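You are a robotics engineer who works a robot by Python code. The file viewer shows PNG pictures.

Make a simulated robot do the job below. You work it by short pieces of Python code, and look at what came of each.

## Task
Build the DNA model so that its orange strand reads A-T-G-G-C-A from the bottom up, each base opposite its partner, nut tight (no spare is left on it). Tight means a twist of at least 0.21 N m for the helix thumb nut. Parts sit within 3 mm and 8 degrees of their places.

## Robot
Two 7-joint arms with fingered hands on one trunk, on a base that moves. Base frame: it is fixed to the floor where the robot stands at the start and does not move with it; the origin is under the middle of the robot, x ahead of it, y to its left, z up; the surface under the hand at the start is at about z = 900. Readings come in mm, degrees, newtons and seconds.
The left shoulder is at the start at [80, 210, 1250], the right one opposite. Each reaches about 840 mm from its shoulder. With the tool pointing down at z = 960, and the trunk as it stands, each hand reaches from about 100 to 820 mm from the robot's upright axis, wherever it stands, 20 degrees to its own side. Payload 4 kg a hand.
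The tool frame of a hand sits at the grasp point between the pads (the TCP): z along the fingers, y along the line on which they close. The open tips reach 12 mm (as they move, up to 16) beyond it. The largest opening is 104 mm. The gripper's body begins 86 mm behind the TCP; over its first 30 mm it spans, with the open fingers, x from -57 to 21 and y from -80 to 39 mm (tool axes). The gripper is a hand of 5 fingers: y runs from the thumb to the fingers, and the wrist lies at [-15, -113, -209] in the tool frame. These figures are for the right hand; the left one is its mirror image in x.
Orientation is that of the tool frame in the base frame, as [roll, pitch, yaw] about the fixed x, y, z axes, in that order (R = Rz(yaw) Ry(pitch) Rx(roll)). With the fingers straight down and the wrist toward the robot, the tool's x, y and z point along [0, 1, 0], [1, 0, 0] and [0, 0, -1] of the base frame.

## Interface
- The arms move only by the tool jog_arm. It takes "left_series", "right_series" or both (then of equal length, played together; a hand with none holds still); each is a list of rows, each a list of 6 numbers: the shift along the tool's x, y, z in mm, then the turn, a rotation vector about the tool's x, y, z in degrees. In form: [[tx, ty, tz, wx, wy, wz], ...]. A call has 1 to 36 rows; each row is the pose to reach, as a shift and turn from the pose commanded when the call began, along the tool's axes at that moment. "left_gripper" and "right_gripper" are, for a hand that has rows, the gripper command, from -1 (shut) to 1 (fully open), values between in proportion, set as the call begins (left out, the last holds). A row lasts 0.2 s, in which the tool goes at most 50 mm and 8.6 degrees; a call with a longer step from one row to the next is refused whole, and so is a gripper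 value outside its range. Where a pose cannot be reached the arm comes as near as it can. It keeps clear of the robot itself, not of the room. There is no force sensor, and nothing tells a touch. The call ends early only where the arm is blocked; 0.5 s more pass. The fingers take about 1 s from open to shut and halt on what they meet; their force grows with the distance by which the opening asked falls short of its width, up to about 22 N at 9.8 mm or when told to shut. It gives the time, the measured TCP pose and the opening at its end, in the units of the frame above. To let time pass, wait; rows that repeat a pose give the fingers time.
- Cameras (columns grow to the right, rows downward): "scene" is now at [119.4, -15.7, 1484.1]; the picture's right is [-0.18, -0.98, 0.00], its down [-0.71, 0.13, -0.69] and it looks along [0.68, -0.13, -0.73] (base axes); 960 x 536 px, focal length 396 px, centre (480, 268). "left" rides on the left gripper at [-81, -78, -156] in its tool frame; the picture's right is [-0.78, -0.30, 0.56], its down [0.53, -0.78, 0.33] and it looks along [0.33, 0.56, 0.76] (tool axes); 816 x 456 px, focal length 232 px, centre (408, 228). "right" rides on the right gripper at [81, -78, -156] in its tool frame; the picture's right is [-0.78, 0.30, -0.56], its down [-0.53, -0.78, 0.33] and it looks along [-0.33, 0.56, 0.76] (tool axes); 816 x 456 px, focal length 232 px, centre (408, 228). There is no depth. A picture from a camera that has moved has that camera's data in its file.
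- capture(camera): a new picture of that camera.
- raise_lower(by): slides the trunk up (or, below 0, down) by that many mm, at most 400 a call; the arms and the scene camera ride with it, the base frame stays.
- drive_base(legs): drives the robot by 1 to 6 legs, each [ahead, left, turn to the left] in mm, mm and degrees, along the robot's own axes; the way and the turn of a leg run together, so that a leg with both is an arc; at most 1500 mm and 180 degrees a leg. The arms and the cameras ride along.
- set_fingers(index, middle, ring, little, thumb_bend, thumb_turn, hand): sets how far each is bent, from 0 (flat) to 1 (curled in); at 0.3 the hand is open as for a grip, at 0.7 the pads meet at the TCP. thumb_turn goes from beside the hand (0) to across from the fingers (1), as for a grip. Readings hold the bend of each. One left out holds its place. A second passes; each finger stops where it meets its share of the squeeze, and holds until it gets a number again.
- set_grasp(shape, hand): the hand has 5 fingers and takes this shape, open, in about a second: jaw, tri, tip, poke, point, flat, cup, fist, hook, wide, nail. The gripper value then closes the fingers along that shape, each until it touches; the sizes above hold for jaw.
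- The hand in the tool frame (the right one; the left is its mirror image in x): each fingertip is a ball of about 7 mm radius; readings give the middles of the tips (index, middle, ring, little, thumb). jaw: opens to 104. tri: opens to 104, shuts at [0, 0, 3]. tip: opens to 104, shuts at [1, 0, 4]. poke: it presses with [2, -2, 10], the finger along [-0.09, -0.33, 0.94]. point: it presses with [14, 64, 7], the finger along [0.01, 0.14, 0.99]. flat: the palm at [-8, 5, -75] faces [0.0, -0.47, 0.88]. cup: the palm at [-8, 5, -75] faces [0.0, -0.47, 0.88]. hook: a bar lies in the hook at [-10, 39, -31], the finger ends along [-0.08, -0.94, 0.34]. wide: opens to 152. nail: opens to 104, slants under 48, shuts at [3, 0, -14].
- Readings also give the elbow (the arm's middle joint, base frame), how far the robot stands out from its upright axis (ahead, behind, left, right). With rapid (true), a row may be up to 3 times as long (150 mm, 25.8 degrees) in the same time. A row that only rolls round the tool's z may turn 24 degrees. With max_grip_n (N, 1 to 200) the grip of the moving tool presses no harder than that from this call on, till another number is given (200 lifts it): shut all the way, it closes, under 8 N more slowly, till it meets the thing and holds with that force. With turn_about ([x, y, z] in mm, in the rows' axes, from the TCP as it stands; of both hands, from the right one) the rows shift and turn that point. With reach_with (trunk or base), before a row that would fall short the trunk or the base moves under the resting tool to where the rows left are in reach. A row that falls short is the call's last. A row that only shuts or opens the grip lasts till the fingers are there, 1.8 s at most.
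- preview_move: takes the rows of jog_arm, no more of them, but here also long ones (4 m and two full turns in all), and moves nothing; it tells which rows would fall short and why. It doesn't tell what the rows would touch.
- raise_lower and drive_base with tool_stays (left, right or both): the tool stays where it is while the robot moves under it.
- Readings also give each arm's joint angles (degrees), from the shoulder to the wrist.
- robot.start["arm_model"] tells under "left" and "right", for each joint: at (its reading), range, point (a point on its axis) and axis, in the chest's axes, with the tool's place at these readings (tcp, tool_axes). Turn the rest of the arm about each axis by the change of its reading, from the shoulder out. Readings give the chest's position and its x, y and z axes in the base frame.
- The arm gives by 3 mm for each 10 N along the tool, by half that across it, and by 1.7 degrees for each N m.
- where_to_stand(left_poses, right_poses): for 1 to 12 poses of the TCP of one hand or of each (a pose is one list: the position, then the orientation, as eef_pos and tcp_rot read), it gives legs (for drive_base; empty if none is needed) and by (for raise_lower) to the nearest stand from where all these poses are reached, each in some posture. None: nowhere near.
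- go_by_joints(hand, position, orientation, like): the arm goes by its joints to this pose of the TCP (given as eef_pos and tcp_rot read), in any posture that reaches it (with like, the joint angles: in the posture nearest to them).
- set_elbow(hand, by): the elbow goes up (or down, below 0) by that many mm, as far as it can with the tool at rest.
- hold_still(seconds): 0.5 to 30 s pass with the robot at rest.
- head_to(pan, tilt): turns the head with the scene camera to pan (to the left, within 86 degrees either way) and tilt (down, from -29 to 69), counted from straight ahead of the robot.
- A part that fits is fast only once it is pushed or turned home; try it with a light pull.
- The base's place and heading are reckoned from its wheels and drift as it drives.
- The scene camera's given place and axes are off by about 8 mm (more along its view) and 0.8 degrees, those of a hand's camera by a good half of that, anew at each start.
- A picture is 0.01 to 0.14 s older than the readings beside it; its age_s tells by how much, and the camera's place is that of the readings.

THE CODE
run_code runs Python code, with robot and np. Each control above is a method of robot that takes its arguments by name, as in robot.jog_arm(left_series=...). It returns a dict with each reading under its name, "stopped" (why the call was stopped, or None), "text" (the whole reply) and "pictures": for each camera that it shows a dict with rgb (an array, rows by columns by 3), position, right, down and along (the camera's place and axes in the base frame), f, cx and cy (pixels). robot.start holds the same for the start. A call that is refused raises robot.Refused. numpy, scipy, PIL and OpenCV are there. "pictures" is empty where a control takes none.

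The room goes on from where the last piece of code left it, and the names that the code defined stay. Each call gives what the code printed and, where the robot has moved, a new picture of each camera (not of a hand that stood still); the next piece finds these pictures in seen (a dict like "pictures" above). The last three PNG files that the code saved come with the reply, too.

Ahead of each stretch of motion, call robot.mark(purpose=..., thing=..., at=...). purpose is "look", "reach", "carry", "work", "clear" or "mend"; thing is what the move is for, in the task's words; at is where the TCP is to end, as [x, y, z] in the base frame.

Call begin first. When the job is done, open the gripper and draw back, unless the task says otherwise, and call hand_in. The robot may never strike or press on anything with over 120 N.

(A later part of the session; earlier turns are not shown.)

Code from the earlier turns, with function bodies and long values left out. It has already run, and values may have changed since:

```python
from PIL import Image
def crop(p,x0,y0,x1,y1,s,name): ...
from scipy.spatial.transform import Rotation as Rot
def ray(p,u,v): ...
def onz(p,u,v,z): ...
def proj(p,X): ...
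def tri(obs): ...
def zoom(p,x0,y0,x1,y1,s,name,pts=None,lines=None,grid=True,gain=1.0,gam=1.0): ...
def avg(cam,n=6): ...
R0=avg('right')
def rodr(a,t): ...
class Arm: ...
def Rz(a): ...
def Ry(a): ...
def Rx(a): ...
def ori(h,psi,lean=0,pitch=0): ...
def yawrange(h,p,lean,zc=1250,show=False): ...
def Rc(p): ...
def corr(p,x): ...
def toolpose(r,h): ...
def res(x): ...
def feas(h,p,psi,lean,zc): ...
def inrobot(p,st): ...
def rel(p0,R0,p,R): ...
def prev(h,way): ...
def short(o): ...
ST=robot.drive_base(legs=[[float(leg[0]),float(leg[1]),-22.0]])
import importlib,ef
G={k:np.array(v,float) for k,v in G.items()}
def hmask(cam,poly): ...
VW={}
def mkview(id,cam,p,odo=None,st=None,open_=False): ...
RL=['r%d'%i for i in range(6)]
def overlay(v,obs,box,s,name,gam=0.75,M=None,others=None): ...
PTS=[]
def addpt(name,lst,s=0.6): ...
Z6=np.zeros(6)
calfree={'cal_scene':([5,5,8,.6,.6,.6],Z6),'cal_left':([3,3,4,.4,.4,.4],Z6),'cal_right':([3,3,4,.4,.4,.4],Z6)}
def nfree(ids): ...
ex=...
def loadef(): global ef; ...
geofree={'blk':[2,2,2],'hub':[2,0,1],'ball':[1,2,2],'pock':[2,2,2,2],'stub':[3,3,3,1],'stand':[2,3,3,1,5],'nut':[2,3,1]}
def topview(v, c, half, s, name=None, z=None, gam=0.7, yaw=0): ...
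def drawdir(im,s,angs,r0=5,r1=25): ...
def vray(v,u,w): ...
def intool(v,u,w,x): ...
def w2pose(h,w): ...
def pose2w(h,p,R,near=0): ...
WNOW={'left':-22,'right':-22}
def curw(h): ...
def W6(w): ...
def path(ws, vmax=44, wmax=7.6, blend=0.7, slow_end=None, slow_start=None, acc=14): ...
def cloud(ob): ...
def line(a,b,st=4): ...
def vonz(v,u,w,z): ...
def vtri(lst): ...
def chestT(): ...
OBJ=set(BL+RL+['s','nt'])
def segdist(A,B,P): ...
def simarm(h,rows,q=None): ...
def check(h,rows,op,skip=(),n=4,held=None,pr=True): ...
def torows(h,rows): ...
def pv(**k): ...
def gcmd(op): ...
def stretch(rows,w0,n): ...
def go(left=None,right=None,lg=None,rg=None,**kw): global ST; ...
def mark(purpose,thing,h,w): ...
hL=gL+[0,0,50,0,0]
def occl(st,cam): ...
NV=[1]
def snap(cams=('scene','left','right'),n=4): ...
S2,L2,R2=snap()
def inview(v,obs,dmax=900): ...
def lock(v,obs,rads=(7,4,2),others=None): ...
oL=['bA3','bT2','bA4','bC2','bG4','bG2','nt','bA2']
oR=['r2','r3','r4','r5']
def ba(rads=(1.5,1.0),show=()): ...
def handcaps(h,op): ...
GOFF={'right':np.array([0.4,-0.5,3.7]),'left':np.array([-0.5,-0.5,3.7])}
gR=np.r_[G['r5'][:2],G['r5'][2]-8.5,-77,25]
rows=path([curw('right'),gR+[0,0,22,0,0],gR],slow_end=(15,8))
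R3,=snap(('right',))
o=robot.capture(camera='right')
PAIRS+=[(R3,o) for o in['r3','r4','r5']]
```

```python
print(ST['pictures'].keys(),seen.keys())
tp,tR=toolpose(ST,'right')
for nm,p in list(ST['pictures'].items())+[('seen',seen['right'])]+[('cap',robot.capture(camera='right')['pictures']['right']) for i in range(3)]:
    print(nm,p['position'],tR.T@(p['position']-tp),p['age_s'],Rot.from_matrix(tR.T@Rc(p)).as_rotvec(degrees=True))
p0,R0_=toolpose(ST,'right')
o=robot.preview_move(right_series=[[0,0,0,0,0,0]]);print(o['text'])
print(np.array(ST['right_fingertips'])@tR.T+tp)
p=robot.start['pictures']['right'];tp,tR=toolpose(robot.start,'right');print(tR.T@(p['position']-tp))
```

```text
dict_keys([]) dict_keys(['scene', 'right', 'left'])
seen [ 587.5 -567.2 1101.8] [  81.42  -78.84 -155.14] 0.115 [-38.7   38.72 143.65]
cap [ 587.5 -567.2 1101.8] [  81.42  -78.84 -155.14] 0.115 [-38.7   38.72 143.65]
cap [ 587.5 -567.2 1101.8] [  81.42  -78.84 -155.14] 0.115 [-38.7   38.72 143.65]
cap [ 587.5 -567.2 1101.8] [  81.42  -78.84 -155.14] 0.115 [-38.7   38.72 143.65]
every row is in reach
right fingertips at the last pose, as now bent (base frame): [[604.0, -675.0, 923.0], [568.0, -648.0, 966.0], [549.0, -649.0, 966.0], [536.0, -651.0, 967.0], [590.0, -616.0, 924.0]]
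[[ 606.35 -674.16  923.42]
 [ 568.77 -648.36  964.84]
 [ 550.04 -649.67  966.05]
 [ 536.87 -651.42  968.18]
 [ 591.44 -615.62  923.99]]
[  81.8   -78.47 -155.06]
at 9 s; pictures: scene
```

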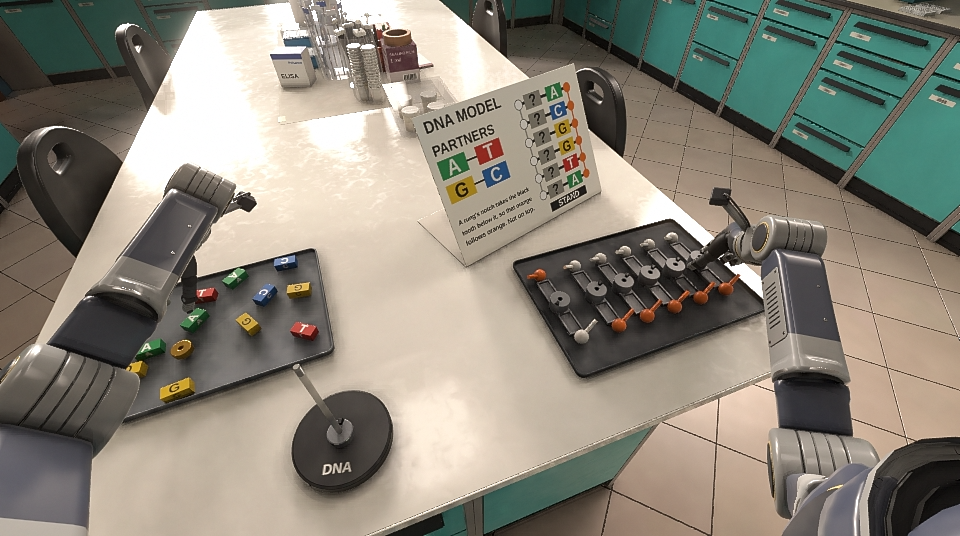

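```python
NOM={'right':np.array([81,-78,-156.]),'left':np.array([-81,-78,-156.])}
def fixview(v):
    if v['cam']!='scene' and 'p_given' not in v:
        v['p_given']=v['p'].copy();q=v['tool'][0]+v['tool'][1]@NOM[v['cam']]
        if np.linalg.norm(q-v['p'])<3.5 and v['id'] not in('R1','L1'):v['p']=(v['p']+q)/2
for v in VW.values():fixview(v)
def nfree(ids):return {'n_'+i:(([.6,.6,.6,.07,.07,.07] if VW[i]['cam']=='scene' else [.5,.5,.5,.1,.1,.1]),Z6) for i in ids}
def snap(cams=('scene','left','right'),n=4):
    NV[0]+=1;out=[]
    for cam in cams:
        p=avg(cam,n);v=mkview(cam[0].upper()+str(NV[0]),cam,p,None,ST);v['occ']=occl(ST,cam);v['st']={k:x for k,x in ST.items() if k!='pictures'};v['cmd']={h:CMD[h].copy() for h in CMD};fixview(v);out.append(v)
    print([v['id'] for v in out]);return out
CMD={'left':W6(hL),'right':curw('right')}
CMD['left'][:3]+=w2pose('left',W6(hL))[1]@(GOFF['left']-np.array([-0.5,0,4.5]))
CMD['right']=(CMD['right']+W6(gR)+[3.2,0.4,3.6,-0.2,0.1,0])/2
def torows(h,rows):
    p0,R0=w2pose(h,CMD[h]);return [rel(p0,R0,*w2pose(h,W6(w))) for w in rows]
def go(left=None,right=None,lg=None,rg=None,**kw):
    global ST
    R_={h:np.array([W6(w) for w in v]) for h,v in(('left',left),('right',right)) if v is not None}
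    n=max(len(v) for v in R_.values())
    for h in R_:R_[h]=np.vstack([R_[h]]+[R_[h][-1]]*(n-len(R_[h])))
    parts=[slice(0,n)] if n<=36 else [slice(0,n//2),slice(n//2,n)]
    for sl in parts:
        a={h+'_series':torows(h,v[sl]) for h,v in R_.items()}
        if lg is not None:a['left_gripper']=lg
        if rg is not None:a['right_gripper']=rg
        ST=robot.jog_arm(**a,**kw)
        for h,v in R_.items():WNOW[h]=v[sl][-1][3];CMD[h]=v[sl][-1].copy()
        if ST['stopped']:print('STOPPED',ST['stopped']);print(ST['text']);break
    for h,v in R_.items():
        w=curw(h);print(h,'t',ST['t'],'at',w.round(1),'err',(w-v[-1]).round(1),'width',ST[h+'_width'],'q',np.round(ST[h+'_joint angles']))
    ex_=[l for l in ST['text'].split('\n') if not any(l.startswith(k) for k in('t:','left_','right_','trunk travel','robot x','stands out','chest','head pan','left joints','right joints'))]
    if ex_:print(ex_)
    return ST
SD,M=ba(show=['s','r5','r0','bA3'])
gR=np.r_[G['r5'][:2],G['r5'][2]-8.3,CMD['right'][3:]]
gR[:3]-=G['n_R3'][:3]+R3['p']-(R3['tool'][0]+R3['tool'][1]@NOM['right'])+curw('right')[:3]-CMD['right'][:3]
print(gR,gR-CMD['right'])
go(right=[(gR+CMD['right'])/2,gR])
go(right=[gR],rg=-1,max_grip_n=15)
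print(ST['right_fingertips'],ST['right_bend'])
S4,R4=snap(('scene','right'))
overlay(R4,['r4','r5'],(280,190,480,380),6,'a.png',gam=0.6)
```

```text
edges 8346 median px 0.128
cal_scene [-2.54  0.73 -4.53  0.26 -0.82 -0.05] [1.02 1.17 1.59 0.05 0.07 0.07]
cal_left [-0.8  -0.2   6.26 -0.3   0.22  0.31] [1.5  0.82 1.07 0.08 0.07 0.08]
cal_right [ 4.52  0.99 -0.93  0.31  0.26 -0.7 ] [0.8  0.73 1.76 0.07 0.07 0.08]
odo0 [ 1.18 -2.07  0.29] [0.64 0.72 0.05]
blk [40.02 20.17 16.4 ] [0.06 0.04 0.06]
hub [17.94 26.    4.14] [0.02 0.   0.03]
ball [ 12.04  77.22 -14.94] [0.02 0.08 0.06]
pock [ 18.72  62.89  12.1  -17.98] [0.09 0.09 0.03 0.06]
stub [25.72 74.07  4.16  3.74] [2.38 0.42 1.77 0.02]
stand [ 17.98  69.03 -13.66   3.92 177.85] [0.05 0.27 0.34 0.03 0.29]
nut [15.58 10.72  3.86] [0.06 0.18 0.09]
s [643.68  75.4  925.93 -20.  ] [0.56 0.65 1.72 0.  ]
r5 [ 597.14 -645.36  927.51  168.22] [0.79 0.74 1.77 0.09]
r0 [ 662.71 -341.1   927.53  -10.43] [0.54 0.61 1.76 0.09]
bA3 [986.33 234.08 918.35 131.21] [0.78 0.54 1.73 0.34]
L0 [-0.47  0.27  0.06  0.04 -0.07  0.01] 0.22 | L1 [ 0.39 -0.47 -0.18 -0.06  0.03  0.05] 0.16 | L2 [-0.03  0.02  0.08 -0.06  0.11 -0.02] 0.13 | R0 [ 0.23 -0.35 -0.69 -0.07  0.09 -0.1 ] 0.14 | R1 [-0.08  0.43  0.94 -0.05  0.07  0.04] 0.12 | R2 [ 0.53  0.28 -0.49 -0.13 -0.07 -0.  ] 0.22 | R3 [-0.56 -0.3   0.28 -0.01 -0.09  0.05] 0.17 | S0 [ 0.35  0.12 -0.08  0.   -0.04 -0.05] 0.12 | S1 [ 0.27  0.01 -0.04  0.01  0.03  0.03] 0.1 | S2 [-0.64  0.06  0.14  0.01 -0.    0.03] 0.1 | [ 597.54 -645.27  919.31  -77.     25.     -0.  ] [-1.52 -0.57 -4.38  0.    0.    0.  ]
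right t 10.0 at [ 597.3 -645.6  919.   -77.2   25.1    0.2] err [-0.3 -0.3 -0.3 -0.2  0.1  0.2] width 44.9 q [ 58.  45. -35.  64.  25. -58.  38.]
right t 11.5 at [ 597.3 -645.6  918.8  -77.2   25.     0.2] err [-0.3 -0.3 -0.5 -0.2  0.   0.2] width 30.2 q [ 58.  45. -35.  64.  25. -58.  38.]
[[1.9, 21.8, 4.3], [-8.9, -4.1, -52.5], [-24.5, -7.0, -60.2], [-35.6, -7.9, -66.1], [-0.6, -21.8, 2.6]] [0.58, 0.97, 0.98, 0.99, 0.6, 1.0]
['S4', 'R4']
at 12 s; pictures: scene, right, a.png
```

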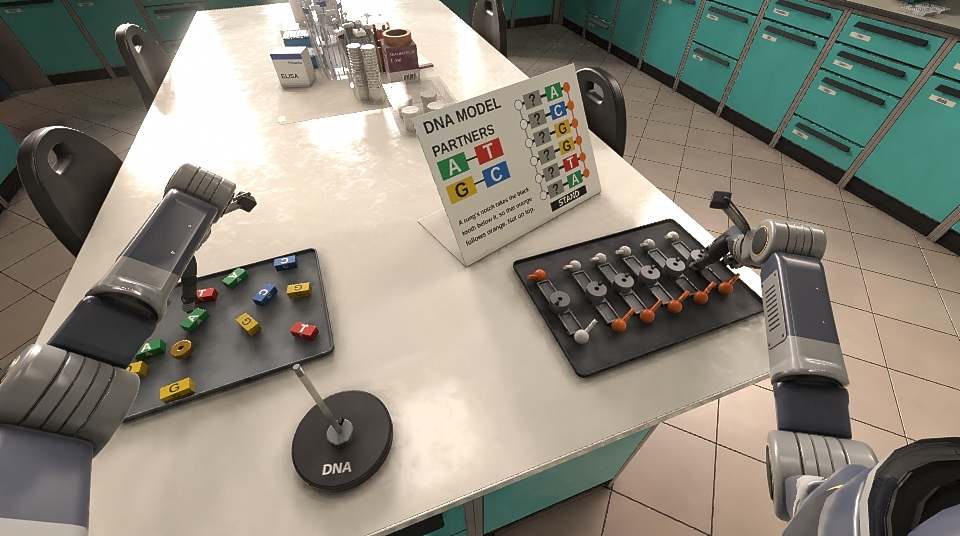

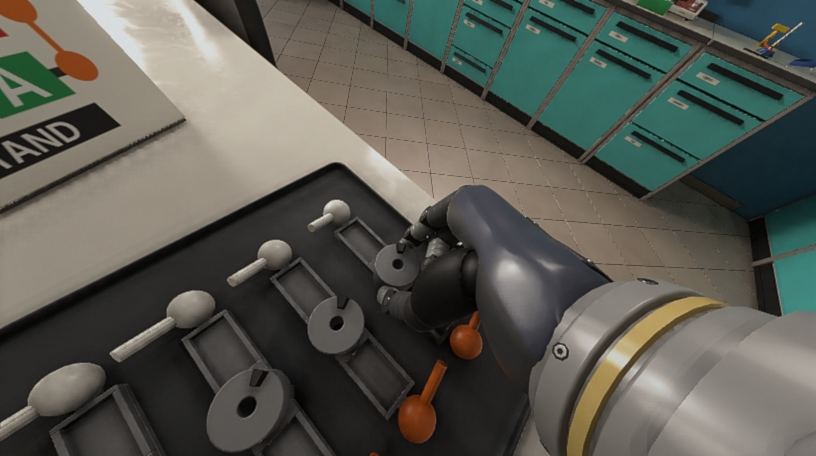

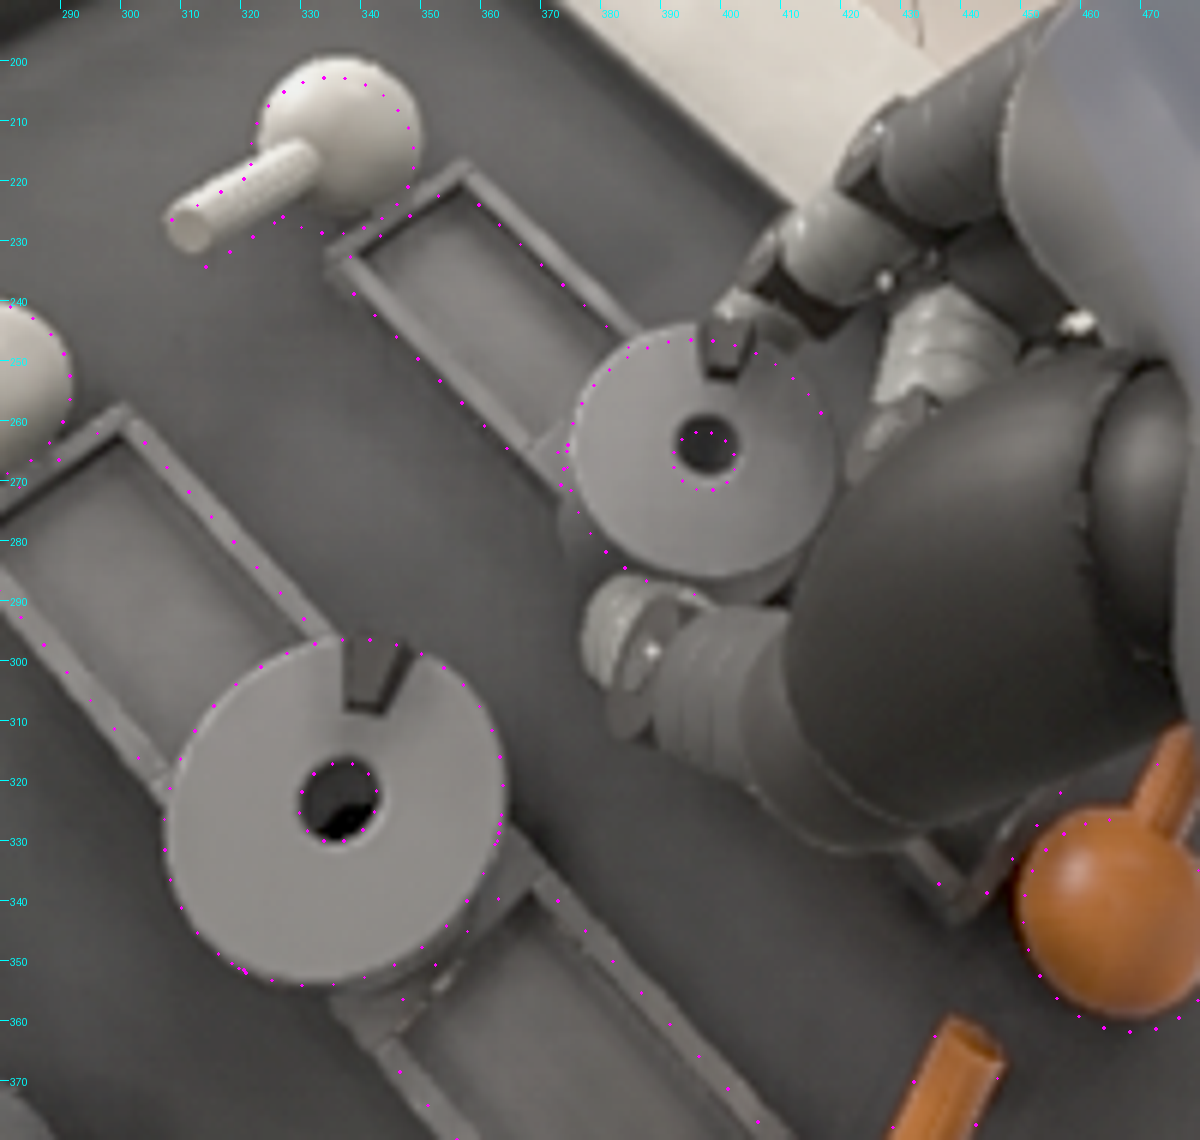

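```python
lock(R4,['r3','r4'],rads=(3,1.5),others=['r3','r4','r5'])
PAIRS+=[(R4,'r3'),(R4,'r4')]
G['rH']=np.r_[G['r5'],0,0]
SD,M,rr=ef.fit(G,[(R4,'rH')],{'rH':[4,4,3,4,3,3]},rads=(5,3,1.5,1))
print(G['rH'],G['rH'][:4]-G['r5'],SD['rH'])
overlay(R4,['r4','rH'],(280,190,480,380),6,'a.png',gam=0.6)
def vtool(v):
    # tool pose that goes with the fitted view
    p,R=ef.campose(v,G);x=G['cal_'+v['cam']];Rn=R@ef.rv(np.radians(x[3:6])).T;pn=p-Rn@x[:3]
    Rt=Rn@RMOUNT[v['cam']].T;return pn-Rt@NOM[v['cam']],Rt
RMOUNT={h:Rot.from_matrix([v['tool'][1].T@v['R'] for v in VW.values() if v['cam']==h]).mean().as_matrix() for h in('left','right')}
def inhand(v,ob):
    p,R=vtool(v);t,Q=ef.pose6(G[ob]);return R.T@(t-p),R.T@Q
HELD={'right':inhand(R4,'rH')}
def wfor(h,t,Q,near):
    # hand waypoint that puts the held thing at (t,Q)
    o,Qh=HELD[h];R=Q@Qh.T;return pose2w(h,t-R@o,R,near)
def objat(h,w):
    p,R=w2pose(h,W6(w));o,Qh=HELD[h];Q=R@Qh;yaw=np.degrees(np.arctan2(Q[1,0],Q[0,0]));tv=Rot.from_matrix(Q@Rz(yaw).T).as_rotvec(degrees=True)
    return np.r_[p+R@o,yaw+tv[2],tv[0],tv[1]]
def heldcloud(h,kind):
    G[kind+'_tmp']=np.zeros(4);P=cloud(kind+'_tmp');o,Q=HELD[h];return P@Q.T+o
TH0=-114.7
OBJ.discard('r5')
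top=G['s'][:3]+[0,0,G['stand'][4]]
wT=wfor('right',top+[0,0,27+12],Rz(TH0),0);print(wT)
c=CMD['right']
ws=[c,c+[0,0,70,0,0,0],[615,-400,1090,c[3]*.6+wT[3]*.4,25,0],wT+[0,-110,25,-10,0,0],wT]
rows=path(ws,slow_start=(15,10));check('right',rows,30,held=heldcloud('right','r'),n=6);pv(right=rows)
dn=path([wT,wfor('right',G['s'][:3]+[0,0,27],Rz(TH0),0)]);check('right',dn,30);pv(right=np.vstack([rows,dn]))
```

```text
R4 [-0.29  0.23  1.17 -0.85 -0.27 -0.15]
edges 103 median px 0.167
[ 597.74 -647.01  929.17  167.45   -0.77   -0.45] [ 0.6  -1.64  1.67 -0.77] [0.08 0.09 0.14 0.07 0.28 0.14]
[ 641.71   74.02 1132.52    0.53   24.78    0.19]
right 23 rows; near: [('r4', (13.7, 'thumb', 0)), ('held-r4', (14.9, '', 1)), ('table', (15.1, 'ttip', 0)), ('held-s', (16.2, '', 21)), ('trayR', (19.9, 'idx', 0)), ('held-trayR', (26.1, '', 0))] ; ik err 0.1 0.0 q [ -4.  66. -52. 108.  44. -97.  71.]
preview: ok
right 8 rows; near: [('s', (9.8, 'itip', 7)), ('table', (31.3, 'ttip', 7)), ('trayR', (108.4, 'forearm', 3)), ('trayL', (120.5, 'idx', 7))] ; ik err 0.1 0.0 q [  9.  34. -71. 105.  19. -72.  59.]
preview: ok
at 12 s; pictures: scene, a.png
```

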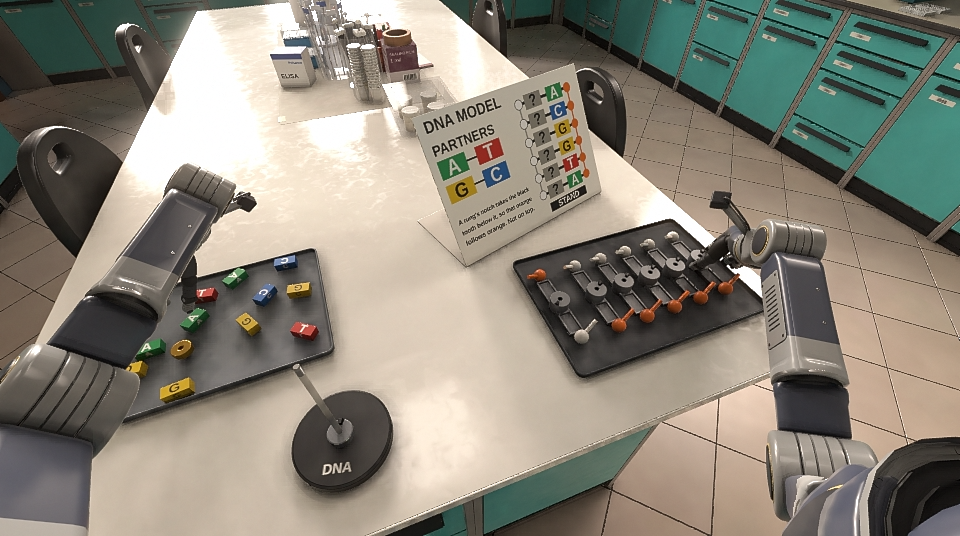

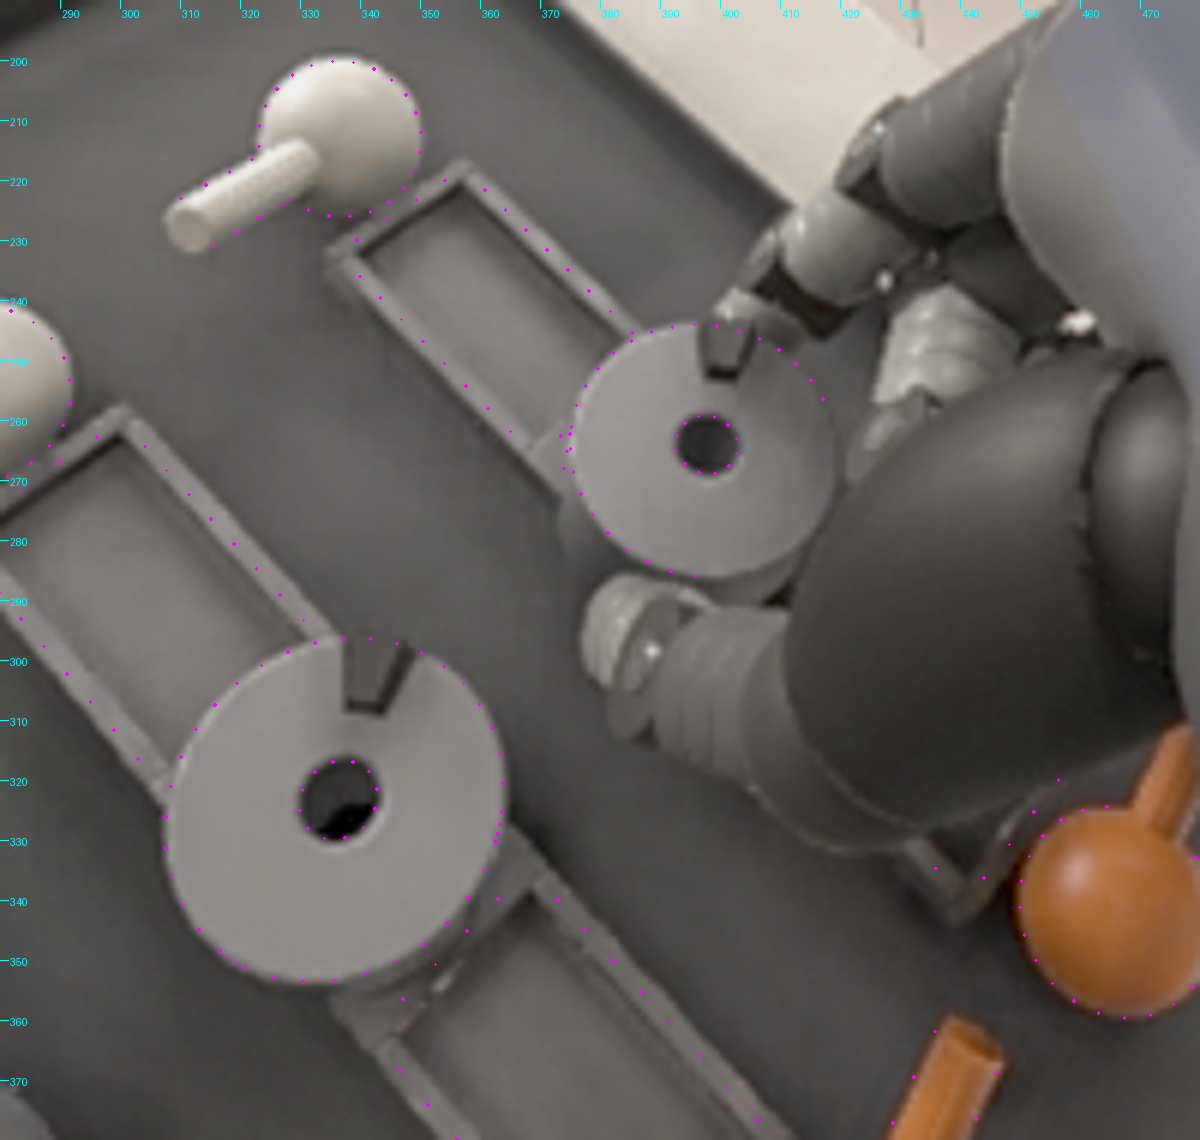

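```python
s_=open('ef.py').read()
old=s_[s_.index("    Y=I.mean(2);rd="):s_.index("    g=np.where((K[idx]==1)")]
new='''    Y=I.mean(2);dY=np.zeros_like(g);dY[:,3:-3]=Y[:,6:]-Y[:,:-6]
    Bn=np.cross(T[idx],[0,0,1.]);Bn/=np.linalg.norm(Bn,axis=1)[:,None]+1e-9
    hw=np.clip(abs(((pj(v,cp,P[idx]+Bn*RIM)-U[idx])*n[idx]).sum(1)),.85,3.3)
    rd=np.array([np.interp(s-h_,s,d_)-np.interp(s+h_,s,d_) for h_,d_ in zip(hw,dY)])*.7
'''
s_=s_.replace(old,new).replace("st=.2;s=np.arange(-rad-1.6,rad+1.61,st)","st=.2;s=np.arange(-rad-4,rad+4.01,st)")+"\nRIM=1.2\n"
open('ef.py','w').write(s_);loadef()
Image.fromarray(np.hstack([topview(R4,G['r4'][:3]+Rz(G['r4'][3])@[-41,0,-18],28,10,yaw=G['r4'][3]),topview(R3,G['r5'][:3]+Rz(G['r5'][3])@[-41,0,-18],28,10,yaw=G['r5'][3])])).save('b.png')
mark('carry','first rung','right',wT)
go(right=rows)
S5,R5=snap(('scene','right'))
G['rH']=objat('right',curw('right'))
overlay(R5,['s','rH'],(280,190,480,380),6,'a.png',gam=0.6)
overlay(S5,['s','rH'],(220,290,420,490),6,'c.png',gam=0.6)
```

```text
right t 16.6 at [ 641.5   76.1 1133.1    0.2   24.7    0.4] err [-0.2  2.1  0.6 -0.4 -0.1  0.2] width 28.1 q [ -0.  71. -57. 109.  49. -94.  75.]
['S5', 'R5']
at 17 s; pictures: scene, right, b.png, a.png, c.png
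```

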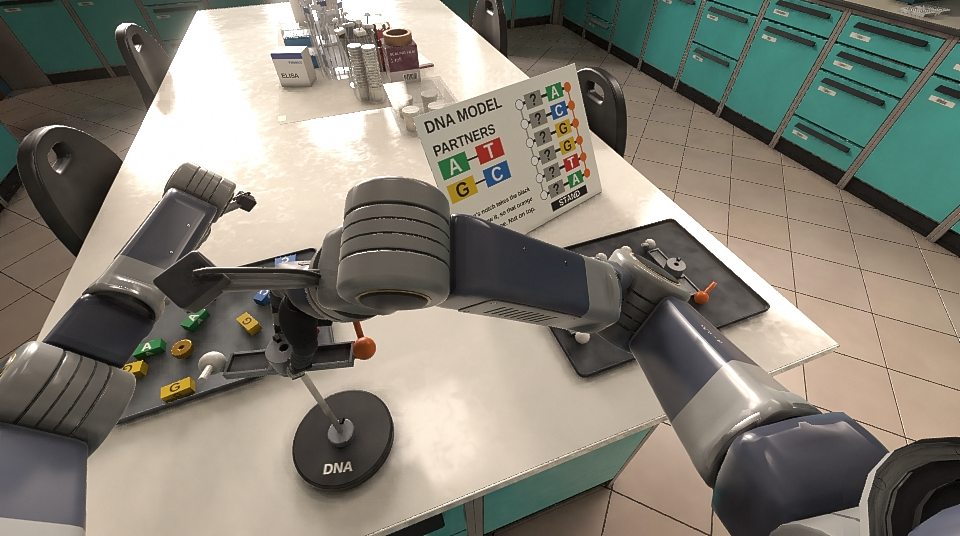

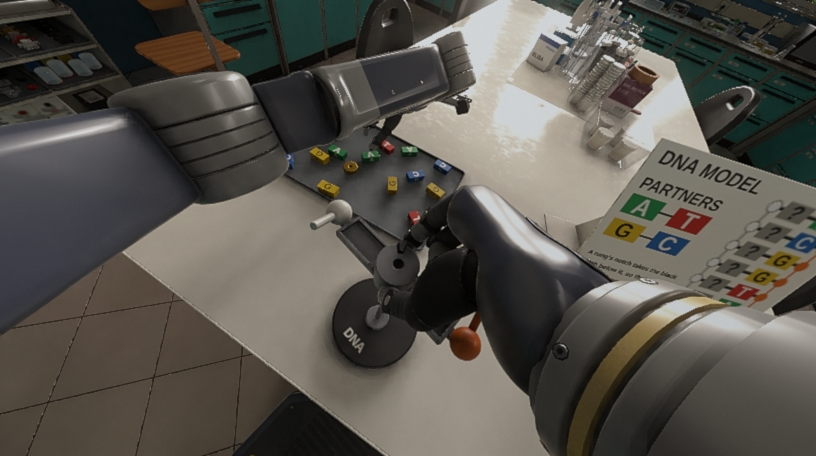

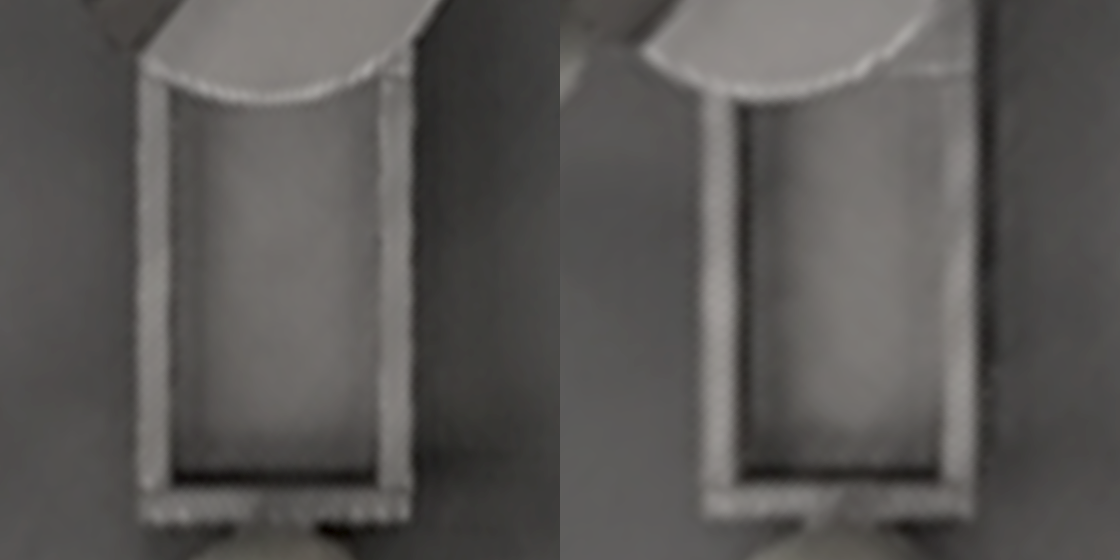

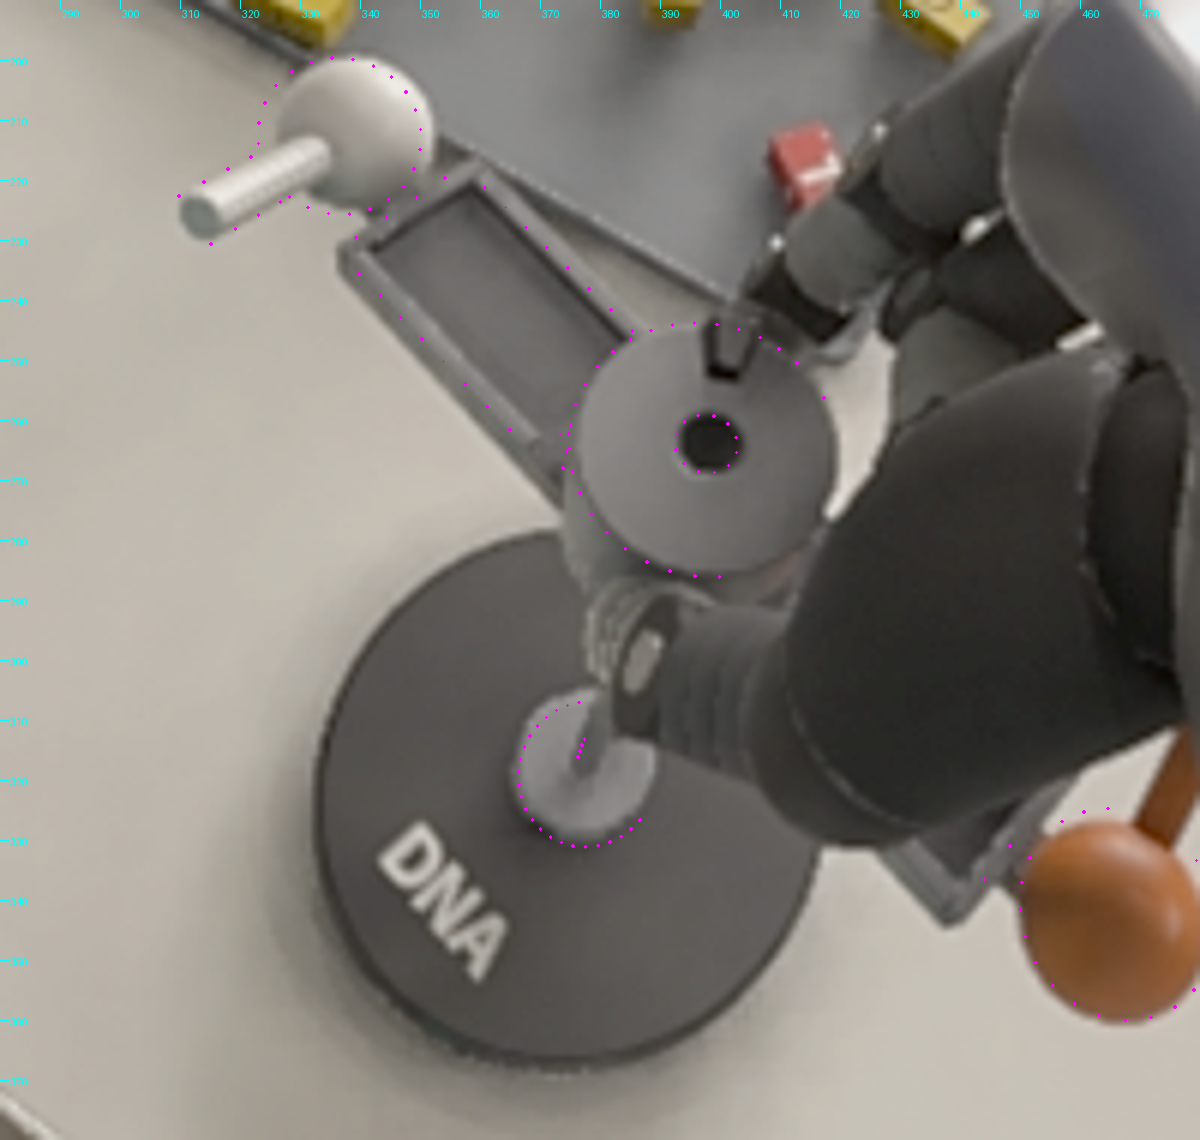

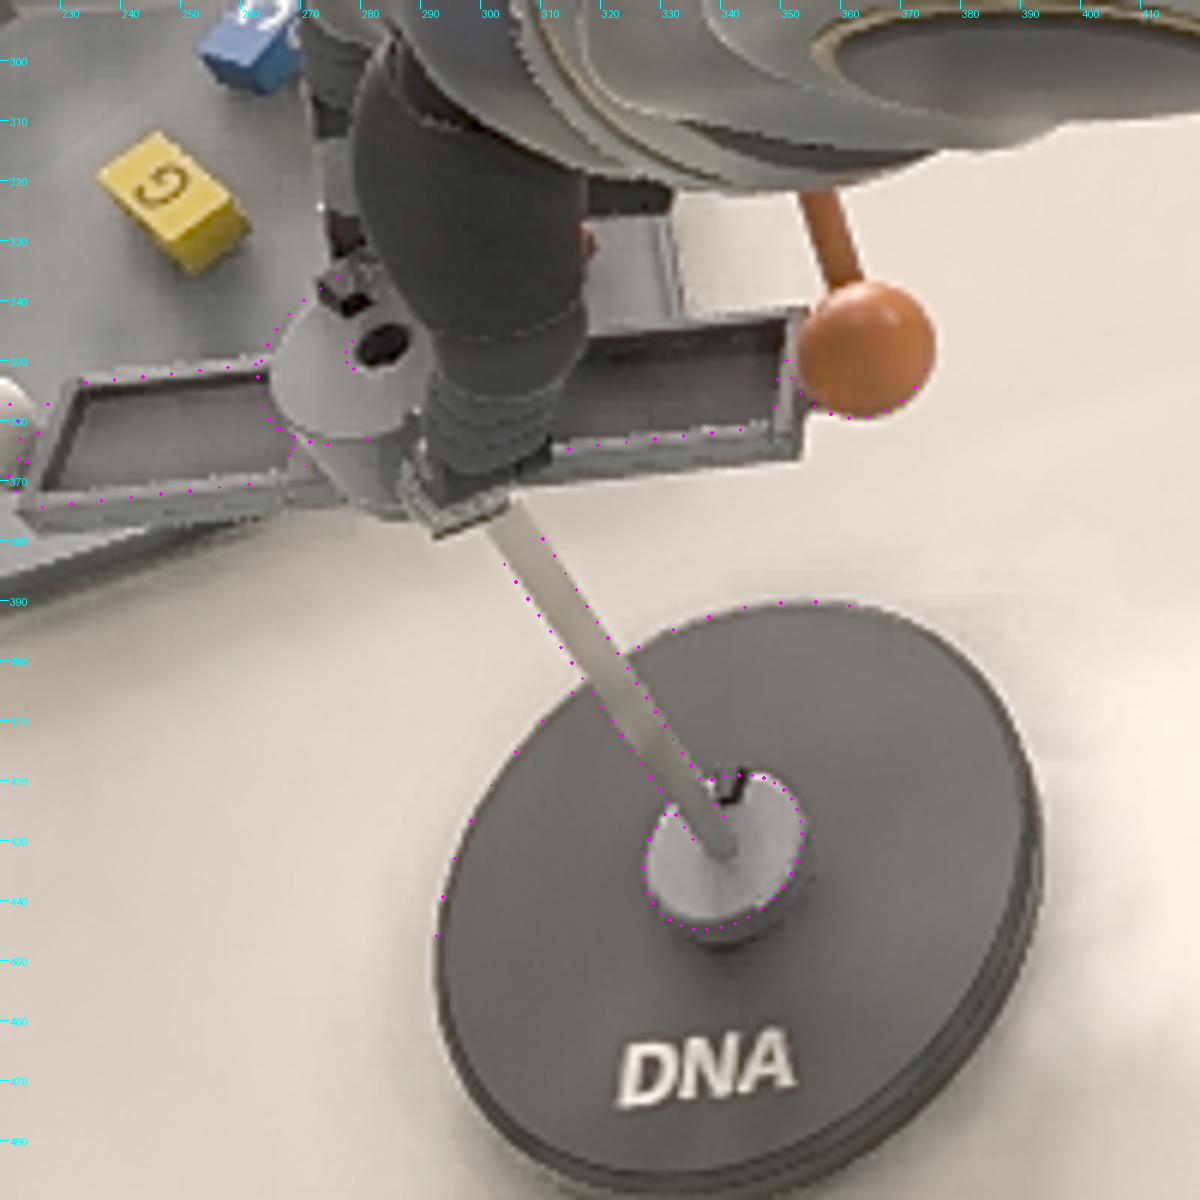

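```python
s_=open('ef.py').read().replace('RIM=1.2','RIM=1.5').replace(".85,3.3)",".85,3.4)");open('ef.py','w').write(s_);loadef()
def occl(st,cam):
    O=[]
    for h in('left','right'):
        p,R=toolpose(st,h);A,B,r,nm=handcaps(h,max(st[h+'_width'],0))
        for a,b,rr_,n in zip(A,B,r,nm):
            if cam==h and n in('cam','brk','wrist','palm'):continue
            a=R@a+p;b=R@b+p;e=1.0
            if n=='wrist':
                O+=[('cyl',a,b,38),('sph',b,52)];continue
            if n=='palm':e=-1
            O+=[('cyl',a,b,rr_+e),('sph',a,rr_+e),('sph',b,rr_+e)]
        if cam!=h:
            el=np.array(st[h+'_elbow']);wr=R@[-15 if h=='right' else 15,-113,-209]+p
            c=np.array(st['chest position']);sh=c+np.array(st['chest axes']).T@[77,210 if h=='left' else -210,0]
            O+=[('cyl',el,wr,55),('sph',el,75),('cyl',sh,el,80)]
    return O
for v in(S5,R5):v['occ']=occl(v['st'],v['cam'])
oS=['s','bG2','bG4','bT3','bC2','nt','r4'];oR=['s','bG2','bG4','bC2','bG3','bC3','bA4','nt','bG1']
lock(S5,oS[:-1],rads=(3,1.5),others=oS+['rH']);lock(R5,oR,rads=(4,2),others=oR+['rH'])
SD,M,rr=ef.fit(G,[(R5,'rH'),(S5,'rH')],{'rH':[4,4,3,4,3,3]},rads=(4,2,1.2));print(G['rH'])
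G['rH5']=G['rH'].copy()
PAIRS+=[(S5,o) for o in oS[:-1]+['rH5']]+[(R5,o) for o in oR+['rH5']]
SD,M=ba(show=['s','rH5','r0','bA3'])
def axisoff(ob):
    t,Q=ef.pose6(G[ob]);return (t+Q@[0,0,-27]-G['s'][:3])-[0,0,G['stand'][4]]
print('\nhole mouth minus rod tip',axisoff('rH5'))
overlay(R5,['s','rH5'],(280,190,480,380),6,'a.png',gam=0.6)
overlay(S5,['s','rH5'],(180,310,400,490),6,'c.png',gam=0.6)
Image.fromarray(np.hstack([topview(v,G['s'][:3]+[0,0,-13.5],75,4,yaw=-24.7) for v in(S5,R5)])).save('b.png')
```

```text
S5 [-0.75 -0.03 -0.18  0.05 -0.01  0.02]
R5 [-2.24 -0.88  0.98 -0.27  0.09  0.11]
edges 224 median px 0.226
[ 642.43   76.07 1143.22 -116.13   -0.25    1.21]
edges 9367 median px 0.126
cal_scene [-2.67 -0.03 -5.98  0.26 -0.79  0.04] [0.6  0.89 0.93 0.04 0.05 0.05]
cal_left [-2.   -1.16  5.12 -0.25  0.23  0.39] [0.95 0.69 0.8  0.07 0.07 0.07]
cal_right [ 5.18  0.68 -2.9   0.17  0.26 -0.65] [0.53 0.66 1.01 0.05 0.05 0.06]
odo0 [ 1.63 -1.71  0.31] [0.48 0.59 0.04]
blk [40.06 20.19 16.39] [0.05 0.04 0.05]
hub [17.93 26.    4.3 ] [0.02 0.   0.02]
ball [ 12.01  77.16 -14.96] [0.02 0.06 0.06]
pock [ 18.86  63.01  12.05 -17.98] [0.08 0.06 0.02 0.05]
stub [25.8  74.05  4.17  3.67] [2.39 0.43 1.77 0.02]
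stand [ 17.94  69.   -13.64   3.92 177.67] [0.04 0.25 0.33 0.03 0.27]
nut [15.62 10.74  3.76] [0.05 0.17 0.09]
s [644.09  75.59 927.51 -20.  ] [0.42 0.4  1.1  0.  ]
rH5 [ 643.37   76.18 1144.23 -116.15   -0.      1.18] [0.46 0.42 1.17 0.08 0.13 0.19]
r0 [ 662.12 -340.7   929.52  -10.53] [0.43 0.39 1.17 0.06]
bA3 [987.29 233.92 919.88 131.11] [0.61 0.5  1.1  0.33]
L0 [-0.58  0.22  0.12  0.03 -0.06  0.  ] 0.22 | L1 [ 0.63 -0.37 -0.16 -0.04  0.03  0.05] 0.16 | L2 [-0.   -0.08 -0.01 -0.06  0.09 -0.03] 0.12 | R0 [ 0.26 -0.3  -1.09 -0.06 -0.03 -0.13] 0.14 | R1 [ 0.27  0.3   0.75 -0.02 -0.02  0.06] 0.12 | R2 [ 0.47  0.09 -0.46  0.05 -0.08  0.  ] 0.1 | R3 [-0.65 -0.3   0.21 -0.02 -0.08  0.03] 0.09 | R4 [-0.18  0.31 -0.07  0.05 -0.12 -0.02] 0.11 | R5 [-0.22 -0.02  0.64 -0.22 -0.02  0.11] 0.17 | S0 [ 0.46  0.11 -0.12 -0.02 -0.04 -0.06] 0.13 | S1 [ 0.52  0.04 -0.   -0.    0.03  0.03] 0.11 | S2 [-0.4   0.07  0.18  0.   -0.    0.03] 0.11 | S5 [-0.58  0.01 -0.04  0.04 -0.01  0.  ] 0.14 | 
hole mouth minus rod tip [-1.27  0.59 12.05]
at 17 s; pictures: a.png, c.png, b.png
```

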